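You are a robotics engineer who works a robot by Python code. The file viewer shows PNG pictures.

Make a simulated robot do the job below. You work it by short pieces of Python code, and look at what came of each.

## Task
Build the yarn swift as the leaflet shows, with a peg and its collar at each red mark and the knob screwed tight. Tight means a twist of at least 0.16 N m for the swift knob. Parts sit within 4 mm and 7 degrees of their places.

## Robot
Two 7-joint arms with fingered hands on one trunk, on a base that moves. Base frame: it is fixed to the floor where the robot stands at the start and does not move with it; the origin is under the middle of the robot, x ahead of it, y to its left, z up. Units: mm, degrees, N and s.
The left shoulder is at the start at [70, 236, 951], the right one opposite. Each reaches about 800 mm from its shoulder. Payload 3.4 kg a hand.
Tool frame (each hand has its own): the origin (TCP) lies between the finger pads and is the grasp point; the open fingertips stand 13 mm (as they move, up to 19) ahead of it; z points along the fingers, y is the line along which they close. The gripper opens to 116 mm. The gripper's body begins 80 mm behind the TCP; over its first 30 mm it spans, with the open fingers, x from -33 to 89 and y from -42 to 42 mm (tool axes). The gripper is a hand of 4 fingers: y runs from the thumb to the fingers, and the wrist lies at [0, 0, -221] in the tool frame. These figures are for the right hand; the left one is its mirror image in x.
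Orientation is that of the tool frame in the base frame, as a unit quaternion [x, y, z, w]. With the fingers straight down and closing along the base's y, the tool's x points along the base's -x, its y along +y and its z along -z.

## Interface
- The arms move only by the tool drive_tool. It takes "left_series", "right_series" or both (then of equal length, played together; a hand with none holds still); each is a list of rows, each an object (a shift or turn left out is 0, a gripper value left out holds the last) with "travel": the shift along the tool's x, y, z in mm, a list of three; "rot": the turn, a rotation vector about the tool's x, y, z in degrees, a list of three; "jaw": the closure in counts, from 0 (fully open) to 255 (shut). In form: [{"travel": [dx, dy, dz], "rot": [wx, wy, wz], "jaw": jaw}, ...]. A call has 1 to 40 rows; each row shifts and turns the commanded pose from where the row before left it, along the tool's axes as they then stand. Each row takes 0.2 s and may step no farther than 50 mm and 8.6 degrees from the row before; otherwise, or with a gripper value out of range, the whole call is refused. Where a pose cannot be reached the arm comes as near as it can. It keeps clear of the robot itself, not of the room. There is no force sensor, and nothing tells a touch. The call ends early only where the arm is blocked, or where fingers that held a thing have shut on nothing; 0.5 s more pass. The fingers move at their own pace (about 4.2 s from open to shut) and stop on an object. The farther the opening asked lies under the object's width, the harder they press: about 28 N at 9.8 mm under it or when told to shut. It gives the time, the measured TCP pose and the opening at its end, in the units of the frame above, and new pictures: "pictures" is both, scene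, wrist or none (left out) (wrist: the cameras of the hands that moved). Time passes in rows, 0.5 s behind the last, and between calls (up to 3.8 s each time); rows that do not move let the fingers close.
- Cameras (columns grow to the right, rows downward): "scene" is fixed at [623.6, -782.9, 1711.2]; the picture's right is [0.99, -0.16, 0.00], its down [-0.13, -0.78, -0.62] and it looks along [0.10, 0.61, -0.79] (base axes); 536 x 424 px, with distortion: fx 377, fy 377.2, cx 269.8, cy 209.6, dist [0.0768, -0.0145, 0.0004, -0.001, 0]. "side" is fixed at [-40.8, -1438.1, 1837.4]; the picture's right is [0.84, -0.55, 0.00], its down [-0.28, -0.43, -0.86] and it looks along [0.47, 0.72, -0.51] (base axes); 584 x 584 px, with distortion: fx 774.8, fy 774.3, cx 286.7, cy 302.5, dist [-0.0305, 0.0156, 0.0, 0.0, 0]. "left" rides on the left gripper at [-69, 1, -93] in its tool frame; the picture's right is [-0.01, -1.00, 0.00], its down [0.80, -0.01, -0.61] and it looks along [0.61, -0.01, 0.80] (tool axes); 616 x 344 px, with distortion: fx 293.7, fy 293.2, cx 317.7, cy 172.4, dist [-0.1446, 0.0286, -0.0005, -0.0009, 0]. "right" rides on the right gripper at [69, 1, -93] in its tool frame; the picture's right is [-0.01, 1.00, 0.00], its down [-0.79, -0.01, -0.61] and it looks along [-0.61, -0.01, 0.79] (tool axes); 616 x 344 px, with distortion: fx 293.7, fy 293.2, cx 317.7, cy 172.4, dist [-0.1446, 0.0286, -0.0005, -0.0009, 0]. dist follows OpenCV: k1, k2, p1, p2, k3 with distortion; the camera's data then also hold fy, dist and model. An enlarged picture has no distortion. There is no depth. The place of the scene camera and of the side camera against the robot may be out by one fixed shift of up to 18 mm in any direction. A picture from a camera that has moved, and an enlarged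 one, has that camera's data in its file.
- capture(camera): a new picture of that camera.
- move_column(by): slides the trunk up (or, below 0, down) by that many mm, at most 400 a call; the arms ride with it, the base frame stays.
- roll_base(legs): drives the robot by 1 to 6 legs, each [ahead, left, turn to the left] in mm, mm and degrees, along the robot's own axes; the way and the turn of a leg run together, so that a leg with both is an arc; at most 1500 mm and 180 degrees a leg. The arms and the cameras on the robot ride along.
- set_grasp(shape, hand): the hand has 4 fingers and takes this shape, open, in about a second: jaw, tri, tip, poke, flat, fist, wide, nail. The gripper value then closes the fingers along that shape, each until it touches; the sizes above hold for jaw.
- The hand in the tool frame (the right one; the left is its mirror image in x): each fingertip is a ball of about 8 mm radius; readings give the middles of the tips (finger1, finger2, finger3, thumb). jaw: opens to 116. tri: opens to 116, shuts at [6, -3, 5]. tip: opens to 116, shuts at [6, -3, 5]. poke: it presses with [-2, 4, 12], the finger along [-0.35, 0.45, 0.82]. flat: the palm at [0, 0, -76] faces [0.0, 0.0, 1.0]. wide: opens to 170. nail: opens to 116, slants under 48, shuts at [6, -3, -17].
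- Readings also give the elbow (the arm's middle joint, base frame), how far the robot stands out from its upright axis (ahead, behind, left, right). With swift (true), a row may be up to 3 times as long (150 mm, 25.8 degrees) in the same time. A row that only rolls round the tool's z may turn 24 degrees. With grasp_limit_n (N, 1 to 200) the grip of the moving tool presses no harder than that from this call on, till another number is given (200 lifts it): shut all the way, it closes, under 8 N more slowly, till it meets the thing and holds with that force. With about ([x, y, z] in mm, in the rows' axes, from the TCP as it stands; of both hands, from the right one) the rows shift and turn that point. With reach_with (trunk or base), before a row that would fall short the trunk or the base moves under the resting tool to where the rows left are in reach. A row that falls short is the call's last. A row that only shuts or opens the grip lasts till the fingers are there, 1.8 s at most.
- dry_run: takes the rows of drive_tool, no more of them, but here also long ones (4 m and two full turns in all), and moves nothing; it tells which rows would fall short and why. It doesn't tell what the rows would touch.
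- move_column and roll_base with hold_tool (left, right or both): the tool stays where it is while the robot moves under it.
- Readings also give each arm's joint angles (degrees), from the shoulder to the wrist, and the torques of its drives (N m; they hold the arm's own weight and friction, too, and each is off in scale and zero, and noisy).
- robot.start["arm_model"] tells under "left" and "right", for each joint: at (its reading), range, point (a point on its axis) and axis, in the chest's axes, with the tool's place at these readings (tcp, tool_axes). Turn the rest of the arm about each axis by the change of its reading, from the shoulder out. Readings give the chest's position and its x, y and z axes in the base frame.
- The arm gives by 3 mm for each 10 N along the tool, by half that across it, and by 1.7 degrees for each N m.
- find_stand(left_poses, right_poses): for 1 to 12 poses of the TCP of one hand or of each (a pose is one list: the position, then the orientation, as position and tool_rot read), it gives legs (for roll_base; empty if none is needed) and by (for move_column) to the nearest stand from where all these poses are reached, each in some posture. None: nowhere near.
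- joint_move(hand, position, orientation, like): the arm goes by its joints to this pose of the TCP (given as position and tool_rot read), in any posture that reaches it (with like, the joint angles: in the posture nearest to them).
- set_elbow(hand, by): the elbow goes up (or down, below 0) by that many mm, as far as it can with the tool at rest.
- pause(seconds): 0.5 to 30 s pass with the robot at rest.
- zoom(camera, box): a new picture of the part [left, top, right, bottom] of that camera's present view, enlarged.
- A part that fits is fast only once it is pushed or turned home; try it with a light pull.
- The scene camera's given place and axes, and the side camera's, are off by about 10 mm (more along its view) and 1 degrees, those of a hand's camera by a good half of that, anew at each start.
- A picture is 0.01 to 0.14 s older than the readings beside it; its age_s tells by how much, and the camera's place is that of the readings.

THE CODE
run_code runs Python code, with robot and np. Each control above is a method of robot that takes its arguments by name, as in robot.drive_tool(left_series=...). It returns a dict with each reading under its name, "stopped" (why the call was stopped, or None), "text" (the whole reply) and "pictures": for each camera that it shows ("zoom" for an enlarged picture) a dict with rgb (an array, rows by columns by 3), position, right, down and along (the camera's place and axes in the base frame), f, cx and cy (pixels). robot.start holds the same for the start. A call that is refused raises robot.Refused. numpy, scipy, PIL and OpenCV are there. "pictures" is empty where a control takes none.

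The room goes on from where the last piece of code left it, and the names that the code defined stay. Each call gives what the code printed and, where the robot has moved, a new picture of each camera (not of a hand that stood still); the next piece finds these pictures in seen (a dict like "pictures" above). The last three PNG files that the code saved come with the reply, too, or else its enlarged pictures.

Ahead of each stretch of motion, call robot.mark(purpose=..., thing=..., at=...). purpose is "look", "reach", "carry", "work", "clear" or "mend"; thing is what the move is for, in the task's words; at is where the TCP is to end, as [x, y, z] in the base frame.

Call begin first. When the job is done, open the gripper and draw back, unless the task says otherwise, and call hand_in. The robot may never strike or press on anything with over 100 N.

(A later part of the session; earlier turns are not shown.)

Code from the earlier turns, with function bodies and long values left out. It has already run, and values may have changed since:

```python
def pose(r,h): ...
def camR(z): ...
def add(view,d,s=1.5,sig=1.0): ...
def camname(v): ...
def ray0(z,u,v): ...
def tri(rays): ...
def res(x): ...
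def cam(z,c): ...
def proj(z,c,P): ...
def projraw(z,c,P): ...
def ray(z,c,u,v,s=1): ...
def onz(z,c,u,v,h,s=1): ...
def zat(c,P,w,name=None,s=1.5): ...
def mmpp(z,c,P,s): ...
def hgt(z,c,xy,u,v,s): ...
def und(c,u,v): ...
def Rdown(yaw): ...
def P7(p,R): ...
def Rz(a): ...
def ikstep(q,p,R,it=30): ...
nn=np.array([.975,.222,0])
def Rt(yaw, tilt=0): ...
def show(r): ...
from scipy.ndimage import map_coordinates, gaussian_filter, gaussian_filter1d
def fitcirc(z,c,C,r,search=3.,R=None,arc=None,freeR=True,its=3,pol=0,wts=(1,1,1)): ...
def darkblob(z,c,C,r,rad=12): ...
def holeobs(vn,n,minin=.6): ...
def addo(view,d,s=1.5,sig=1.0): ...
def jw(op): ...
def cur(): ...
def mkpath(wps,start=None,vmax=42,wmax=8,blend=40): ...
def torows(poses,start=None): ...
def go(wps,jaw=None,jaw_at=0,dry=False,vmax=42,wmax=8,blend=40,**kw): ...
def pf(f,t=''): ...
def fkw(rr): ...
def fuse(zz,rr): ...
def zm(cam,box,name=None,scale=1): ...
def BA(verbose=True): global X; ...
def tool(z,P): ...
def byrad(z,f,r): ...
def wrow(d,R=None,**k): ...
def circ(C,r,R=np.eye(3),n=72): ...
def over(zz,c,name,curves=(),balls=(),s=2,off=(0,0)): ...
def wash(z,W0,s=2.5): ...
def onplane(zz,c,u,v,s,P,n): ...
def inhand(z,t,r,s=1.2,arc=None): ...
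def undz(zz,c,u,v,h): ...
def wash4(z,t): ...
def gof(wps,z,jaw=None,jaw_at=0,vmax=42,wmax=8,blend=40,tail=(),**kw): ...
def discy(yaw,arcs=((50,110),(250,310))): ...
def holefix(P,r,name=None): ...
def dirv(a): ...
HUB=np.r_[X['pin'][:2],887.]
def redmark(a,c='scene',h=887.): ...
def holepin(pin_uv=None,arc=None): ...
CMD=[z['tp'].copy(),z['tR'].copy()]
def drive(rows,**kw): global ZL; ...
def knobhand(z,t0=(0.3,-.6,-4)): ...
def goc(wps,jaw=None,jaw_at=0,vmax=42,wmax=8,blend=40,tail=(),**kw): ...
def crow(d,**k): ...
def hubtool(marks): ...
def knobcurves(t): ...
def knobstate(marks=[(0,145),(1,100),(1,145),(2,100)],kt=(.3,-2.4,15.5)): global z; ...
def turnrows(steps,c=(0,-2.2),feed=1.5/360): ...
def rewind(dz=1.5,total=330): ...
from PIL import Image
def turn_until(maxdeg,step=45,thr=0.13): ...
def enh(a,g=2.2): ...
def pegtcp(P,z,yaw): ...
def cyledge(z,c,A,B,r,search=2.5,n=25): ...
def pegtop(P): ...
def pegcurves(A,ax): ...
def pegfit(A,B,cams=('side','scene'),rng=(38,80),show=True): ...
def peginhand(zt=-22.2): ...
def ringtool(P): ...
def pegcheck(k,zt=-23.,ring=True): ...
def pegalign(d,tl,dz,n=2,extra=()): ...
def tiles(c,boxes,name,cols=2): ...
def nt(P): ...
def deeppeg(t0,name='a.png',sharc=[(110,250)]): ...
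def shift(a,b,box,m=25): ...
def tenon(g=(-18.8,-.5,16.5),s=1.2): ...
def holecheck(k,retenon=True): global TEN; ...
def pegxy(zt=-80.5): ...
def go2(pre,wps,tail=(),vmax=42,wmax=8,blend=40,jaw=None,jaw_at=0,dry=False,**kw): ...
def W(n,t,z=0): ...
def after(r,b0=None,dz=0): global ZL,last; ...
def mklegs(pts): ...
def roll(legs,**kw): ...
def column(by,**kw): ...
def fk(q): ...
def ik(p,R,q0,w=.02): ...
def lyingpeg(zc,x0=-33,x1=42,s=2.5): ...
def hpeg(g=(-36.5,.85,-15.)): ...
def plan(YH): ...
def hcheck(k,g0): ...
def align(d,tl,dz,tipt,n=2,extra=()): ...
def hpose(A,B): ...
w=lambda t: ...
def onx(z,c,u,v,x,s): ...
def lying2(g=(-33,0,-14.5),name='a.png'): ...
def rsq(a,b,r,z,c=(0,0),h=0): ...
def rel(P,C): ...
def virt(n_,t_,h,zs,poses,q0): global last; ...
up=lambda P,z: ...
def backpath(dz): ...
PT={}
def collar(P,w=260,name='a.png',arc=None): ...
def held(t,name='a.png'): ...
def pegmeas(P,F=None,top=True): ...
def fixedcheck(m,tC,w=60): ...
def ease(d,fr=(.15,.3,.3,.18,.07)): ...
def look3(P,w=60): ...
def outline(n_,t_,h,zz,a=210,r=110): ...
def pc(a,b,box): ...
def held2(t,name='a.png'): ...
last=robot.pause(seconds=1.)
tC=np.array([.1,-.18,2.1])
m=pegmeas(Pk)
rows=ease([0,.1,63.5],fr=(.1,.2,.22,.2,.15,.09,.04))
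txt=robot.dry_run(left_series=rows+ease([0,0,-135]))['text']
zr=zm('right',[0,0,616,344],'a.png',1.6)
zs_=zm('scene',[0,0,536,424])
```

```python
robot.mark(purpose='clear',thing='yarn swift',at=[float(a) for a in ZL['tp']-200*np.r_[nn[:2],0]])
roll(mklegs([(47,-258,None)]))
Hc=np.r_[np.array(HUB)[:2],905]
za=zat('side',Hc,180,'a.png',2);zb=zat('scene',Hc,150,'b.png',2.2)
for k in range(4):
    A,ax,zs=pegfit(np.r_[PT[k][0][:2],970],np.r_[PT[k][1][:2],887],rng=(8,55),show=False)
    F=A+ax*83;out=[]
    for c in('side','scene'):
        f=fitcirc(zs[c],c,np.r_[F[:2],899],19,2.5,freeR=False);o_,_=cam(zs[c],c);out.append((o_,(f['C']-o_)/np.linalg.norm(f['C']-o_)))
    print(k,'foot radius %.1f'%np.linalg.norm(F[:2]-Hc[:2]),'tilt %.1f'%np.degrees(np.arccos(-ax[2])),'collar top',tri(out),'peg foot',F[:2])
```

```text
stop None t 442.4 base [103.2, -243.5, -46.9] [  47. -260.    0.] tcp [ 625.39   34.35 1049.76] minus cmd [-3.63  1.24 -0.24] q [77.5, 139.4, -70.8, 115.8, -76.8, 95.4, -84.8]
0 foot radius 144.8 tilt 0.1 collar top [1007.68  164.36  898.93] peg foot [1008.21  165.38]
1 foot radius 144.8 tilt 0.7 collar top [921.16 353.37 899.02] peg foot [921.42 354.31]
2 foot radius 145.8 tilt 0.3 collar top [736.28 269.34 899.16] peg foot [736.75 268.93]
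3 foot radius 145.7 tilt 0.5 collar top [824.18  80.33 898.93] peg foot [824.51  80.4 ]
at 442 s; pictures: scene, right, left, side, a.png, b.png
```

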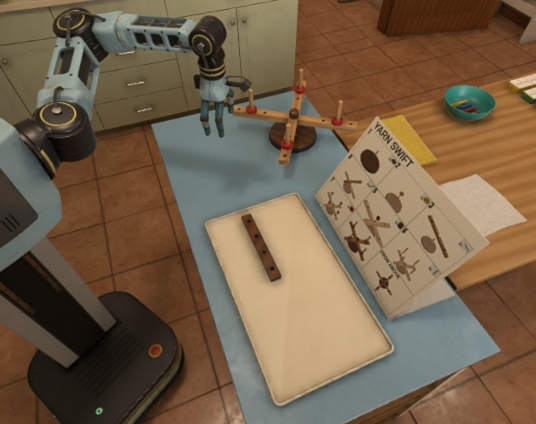

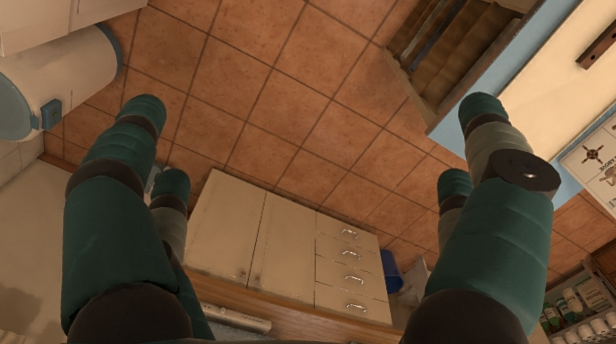

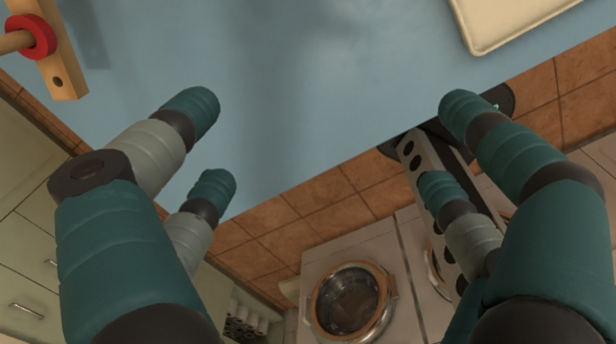

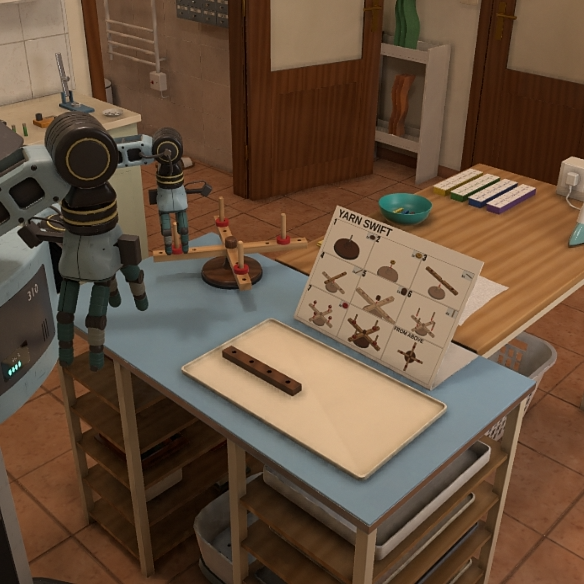

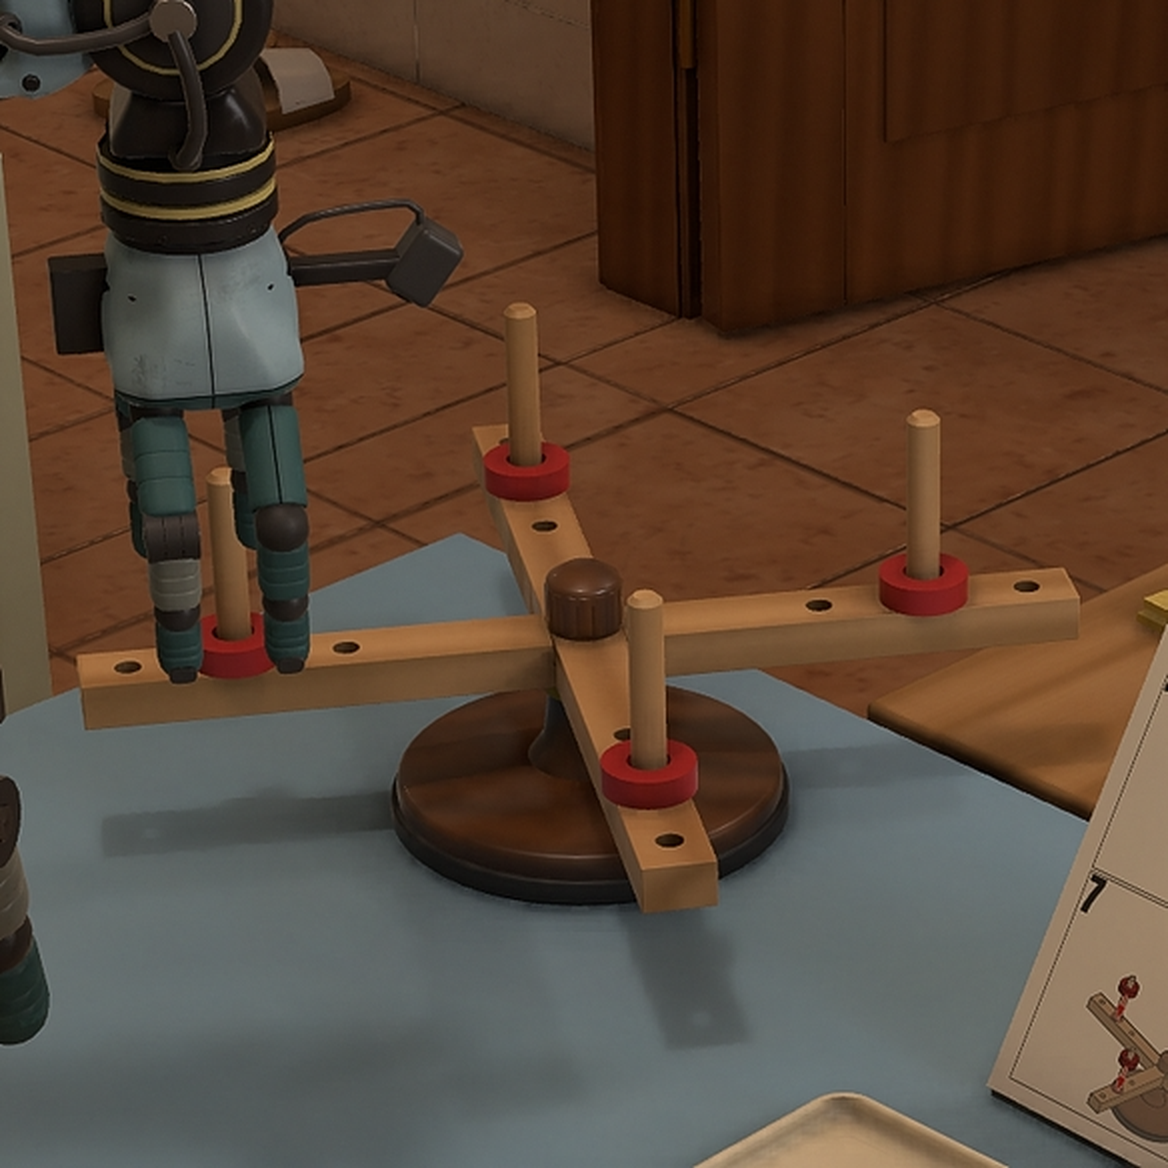

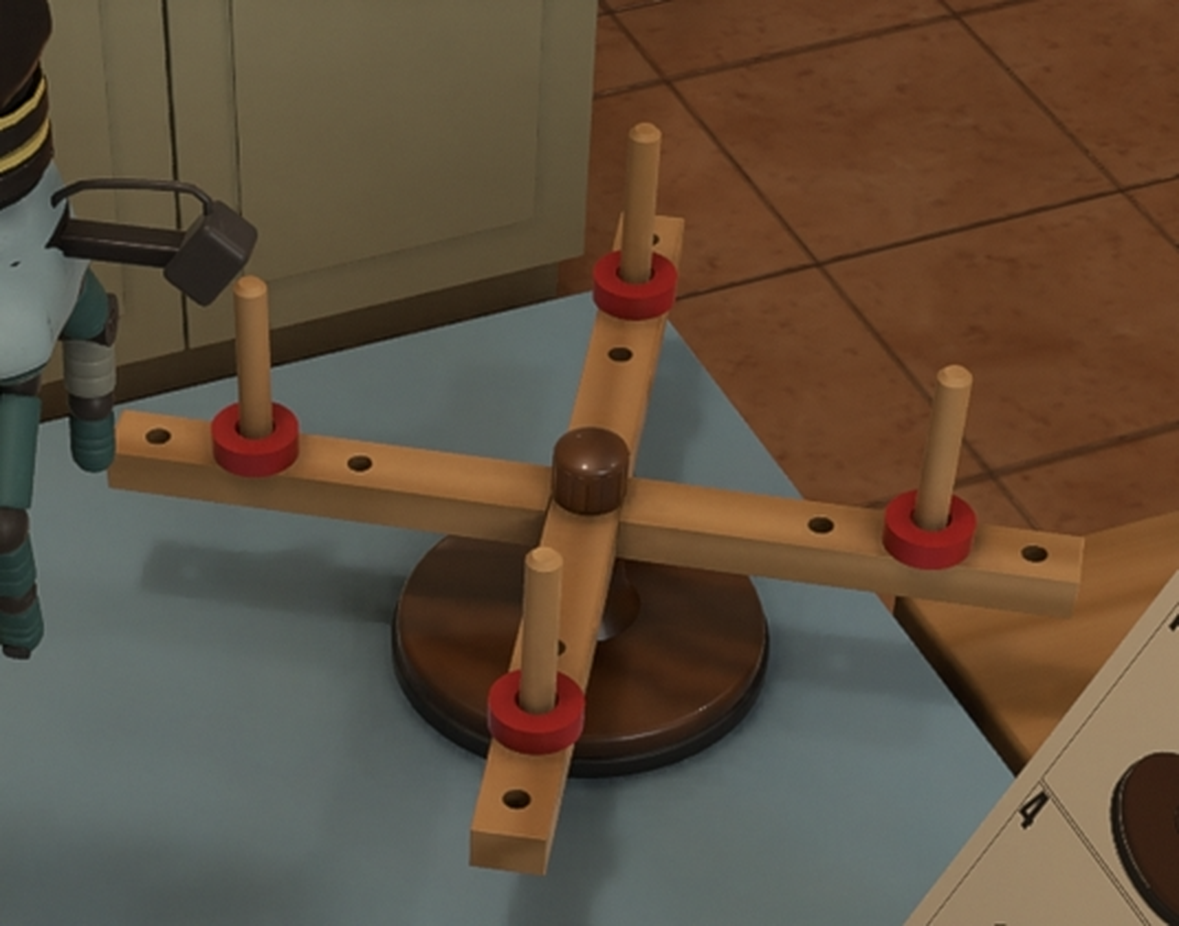

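```python
for c,nm in(('side','a.png'),('scene','b.png')):
    a=robot.start['pictures'][c]['rgb'];b=robot.capture(camera=c)['pictures'][c]['rgb']
    d=np.clip(np.abs(gaussian_filter(a.astype(float)-b,(1,1,0)))*4,0,255).astype(np.uint8)
    Image.fromarray(np.hstack([a,b,d])).save(nm)
```

```text
at 442 s; pictures: a.png, b.png
```

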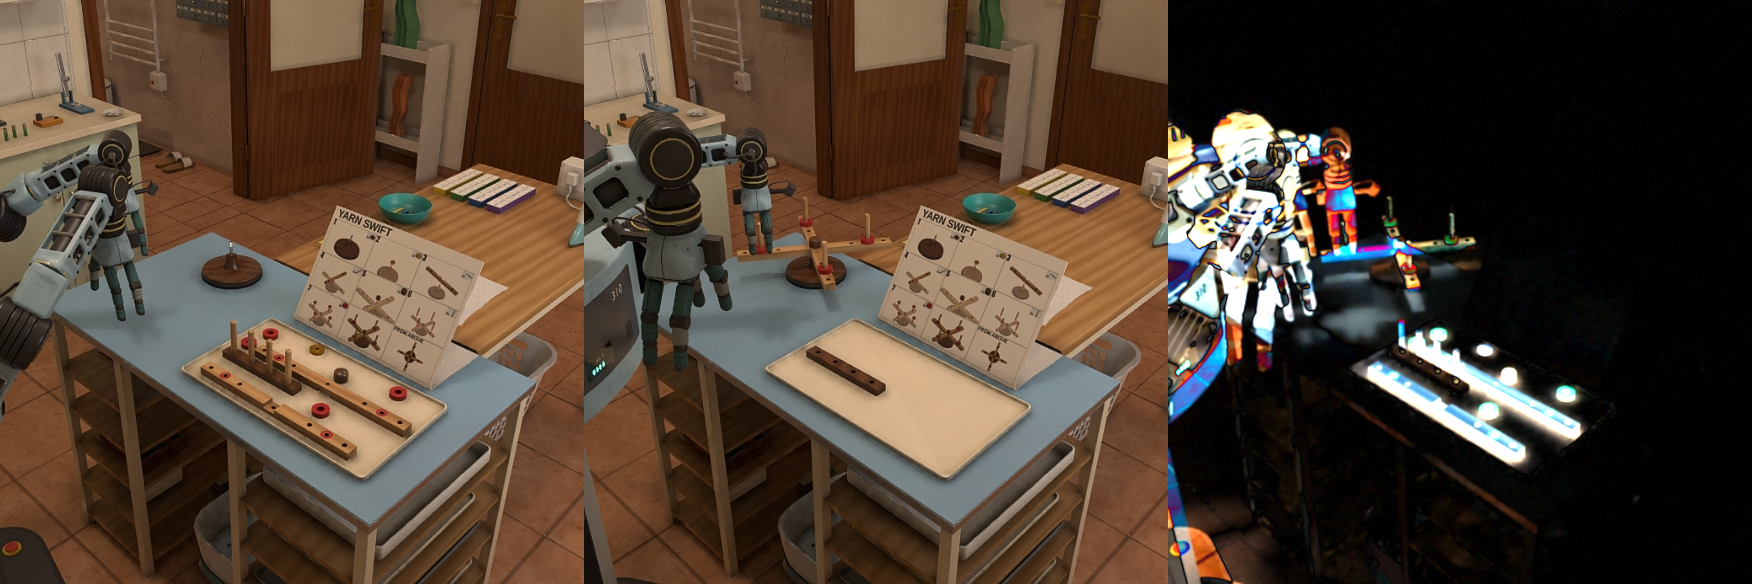

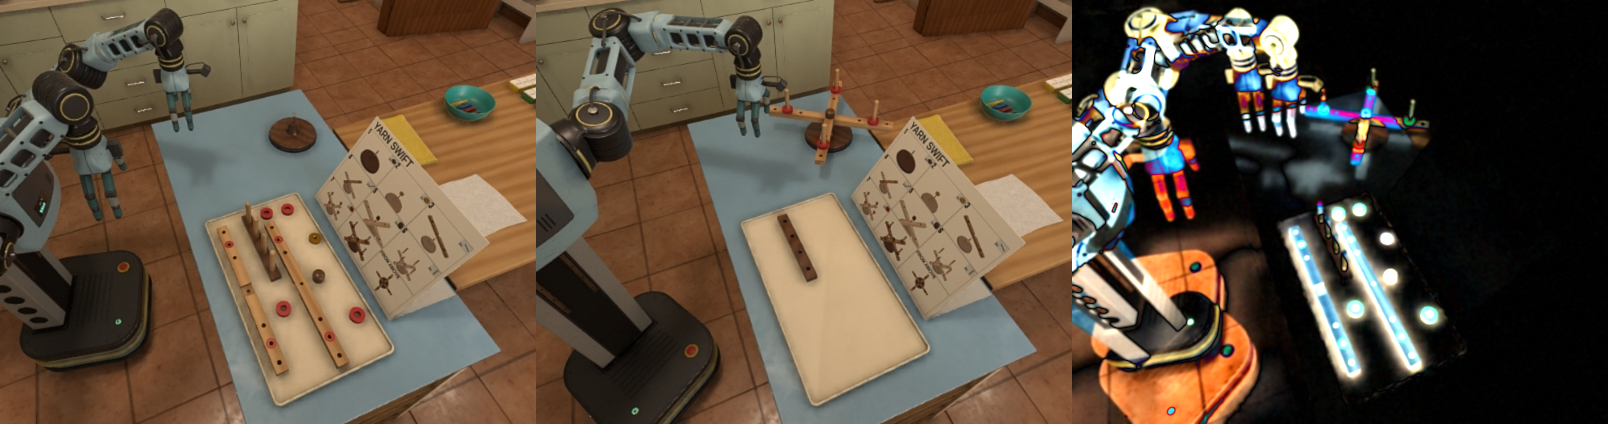

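Request:
hand_in()

```text
Handed in.
```

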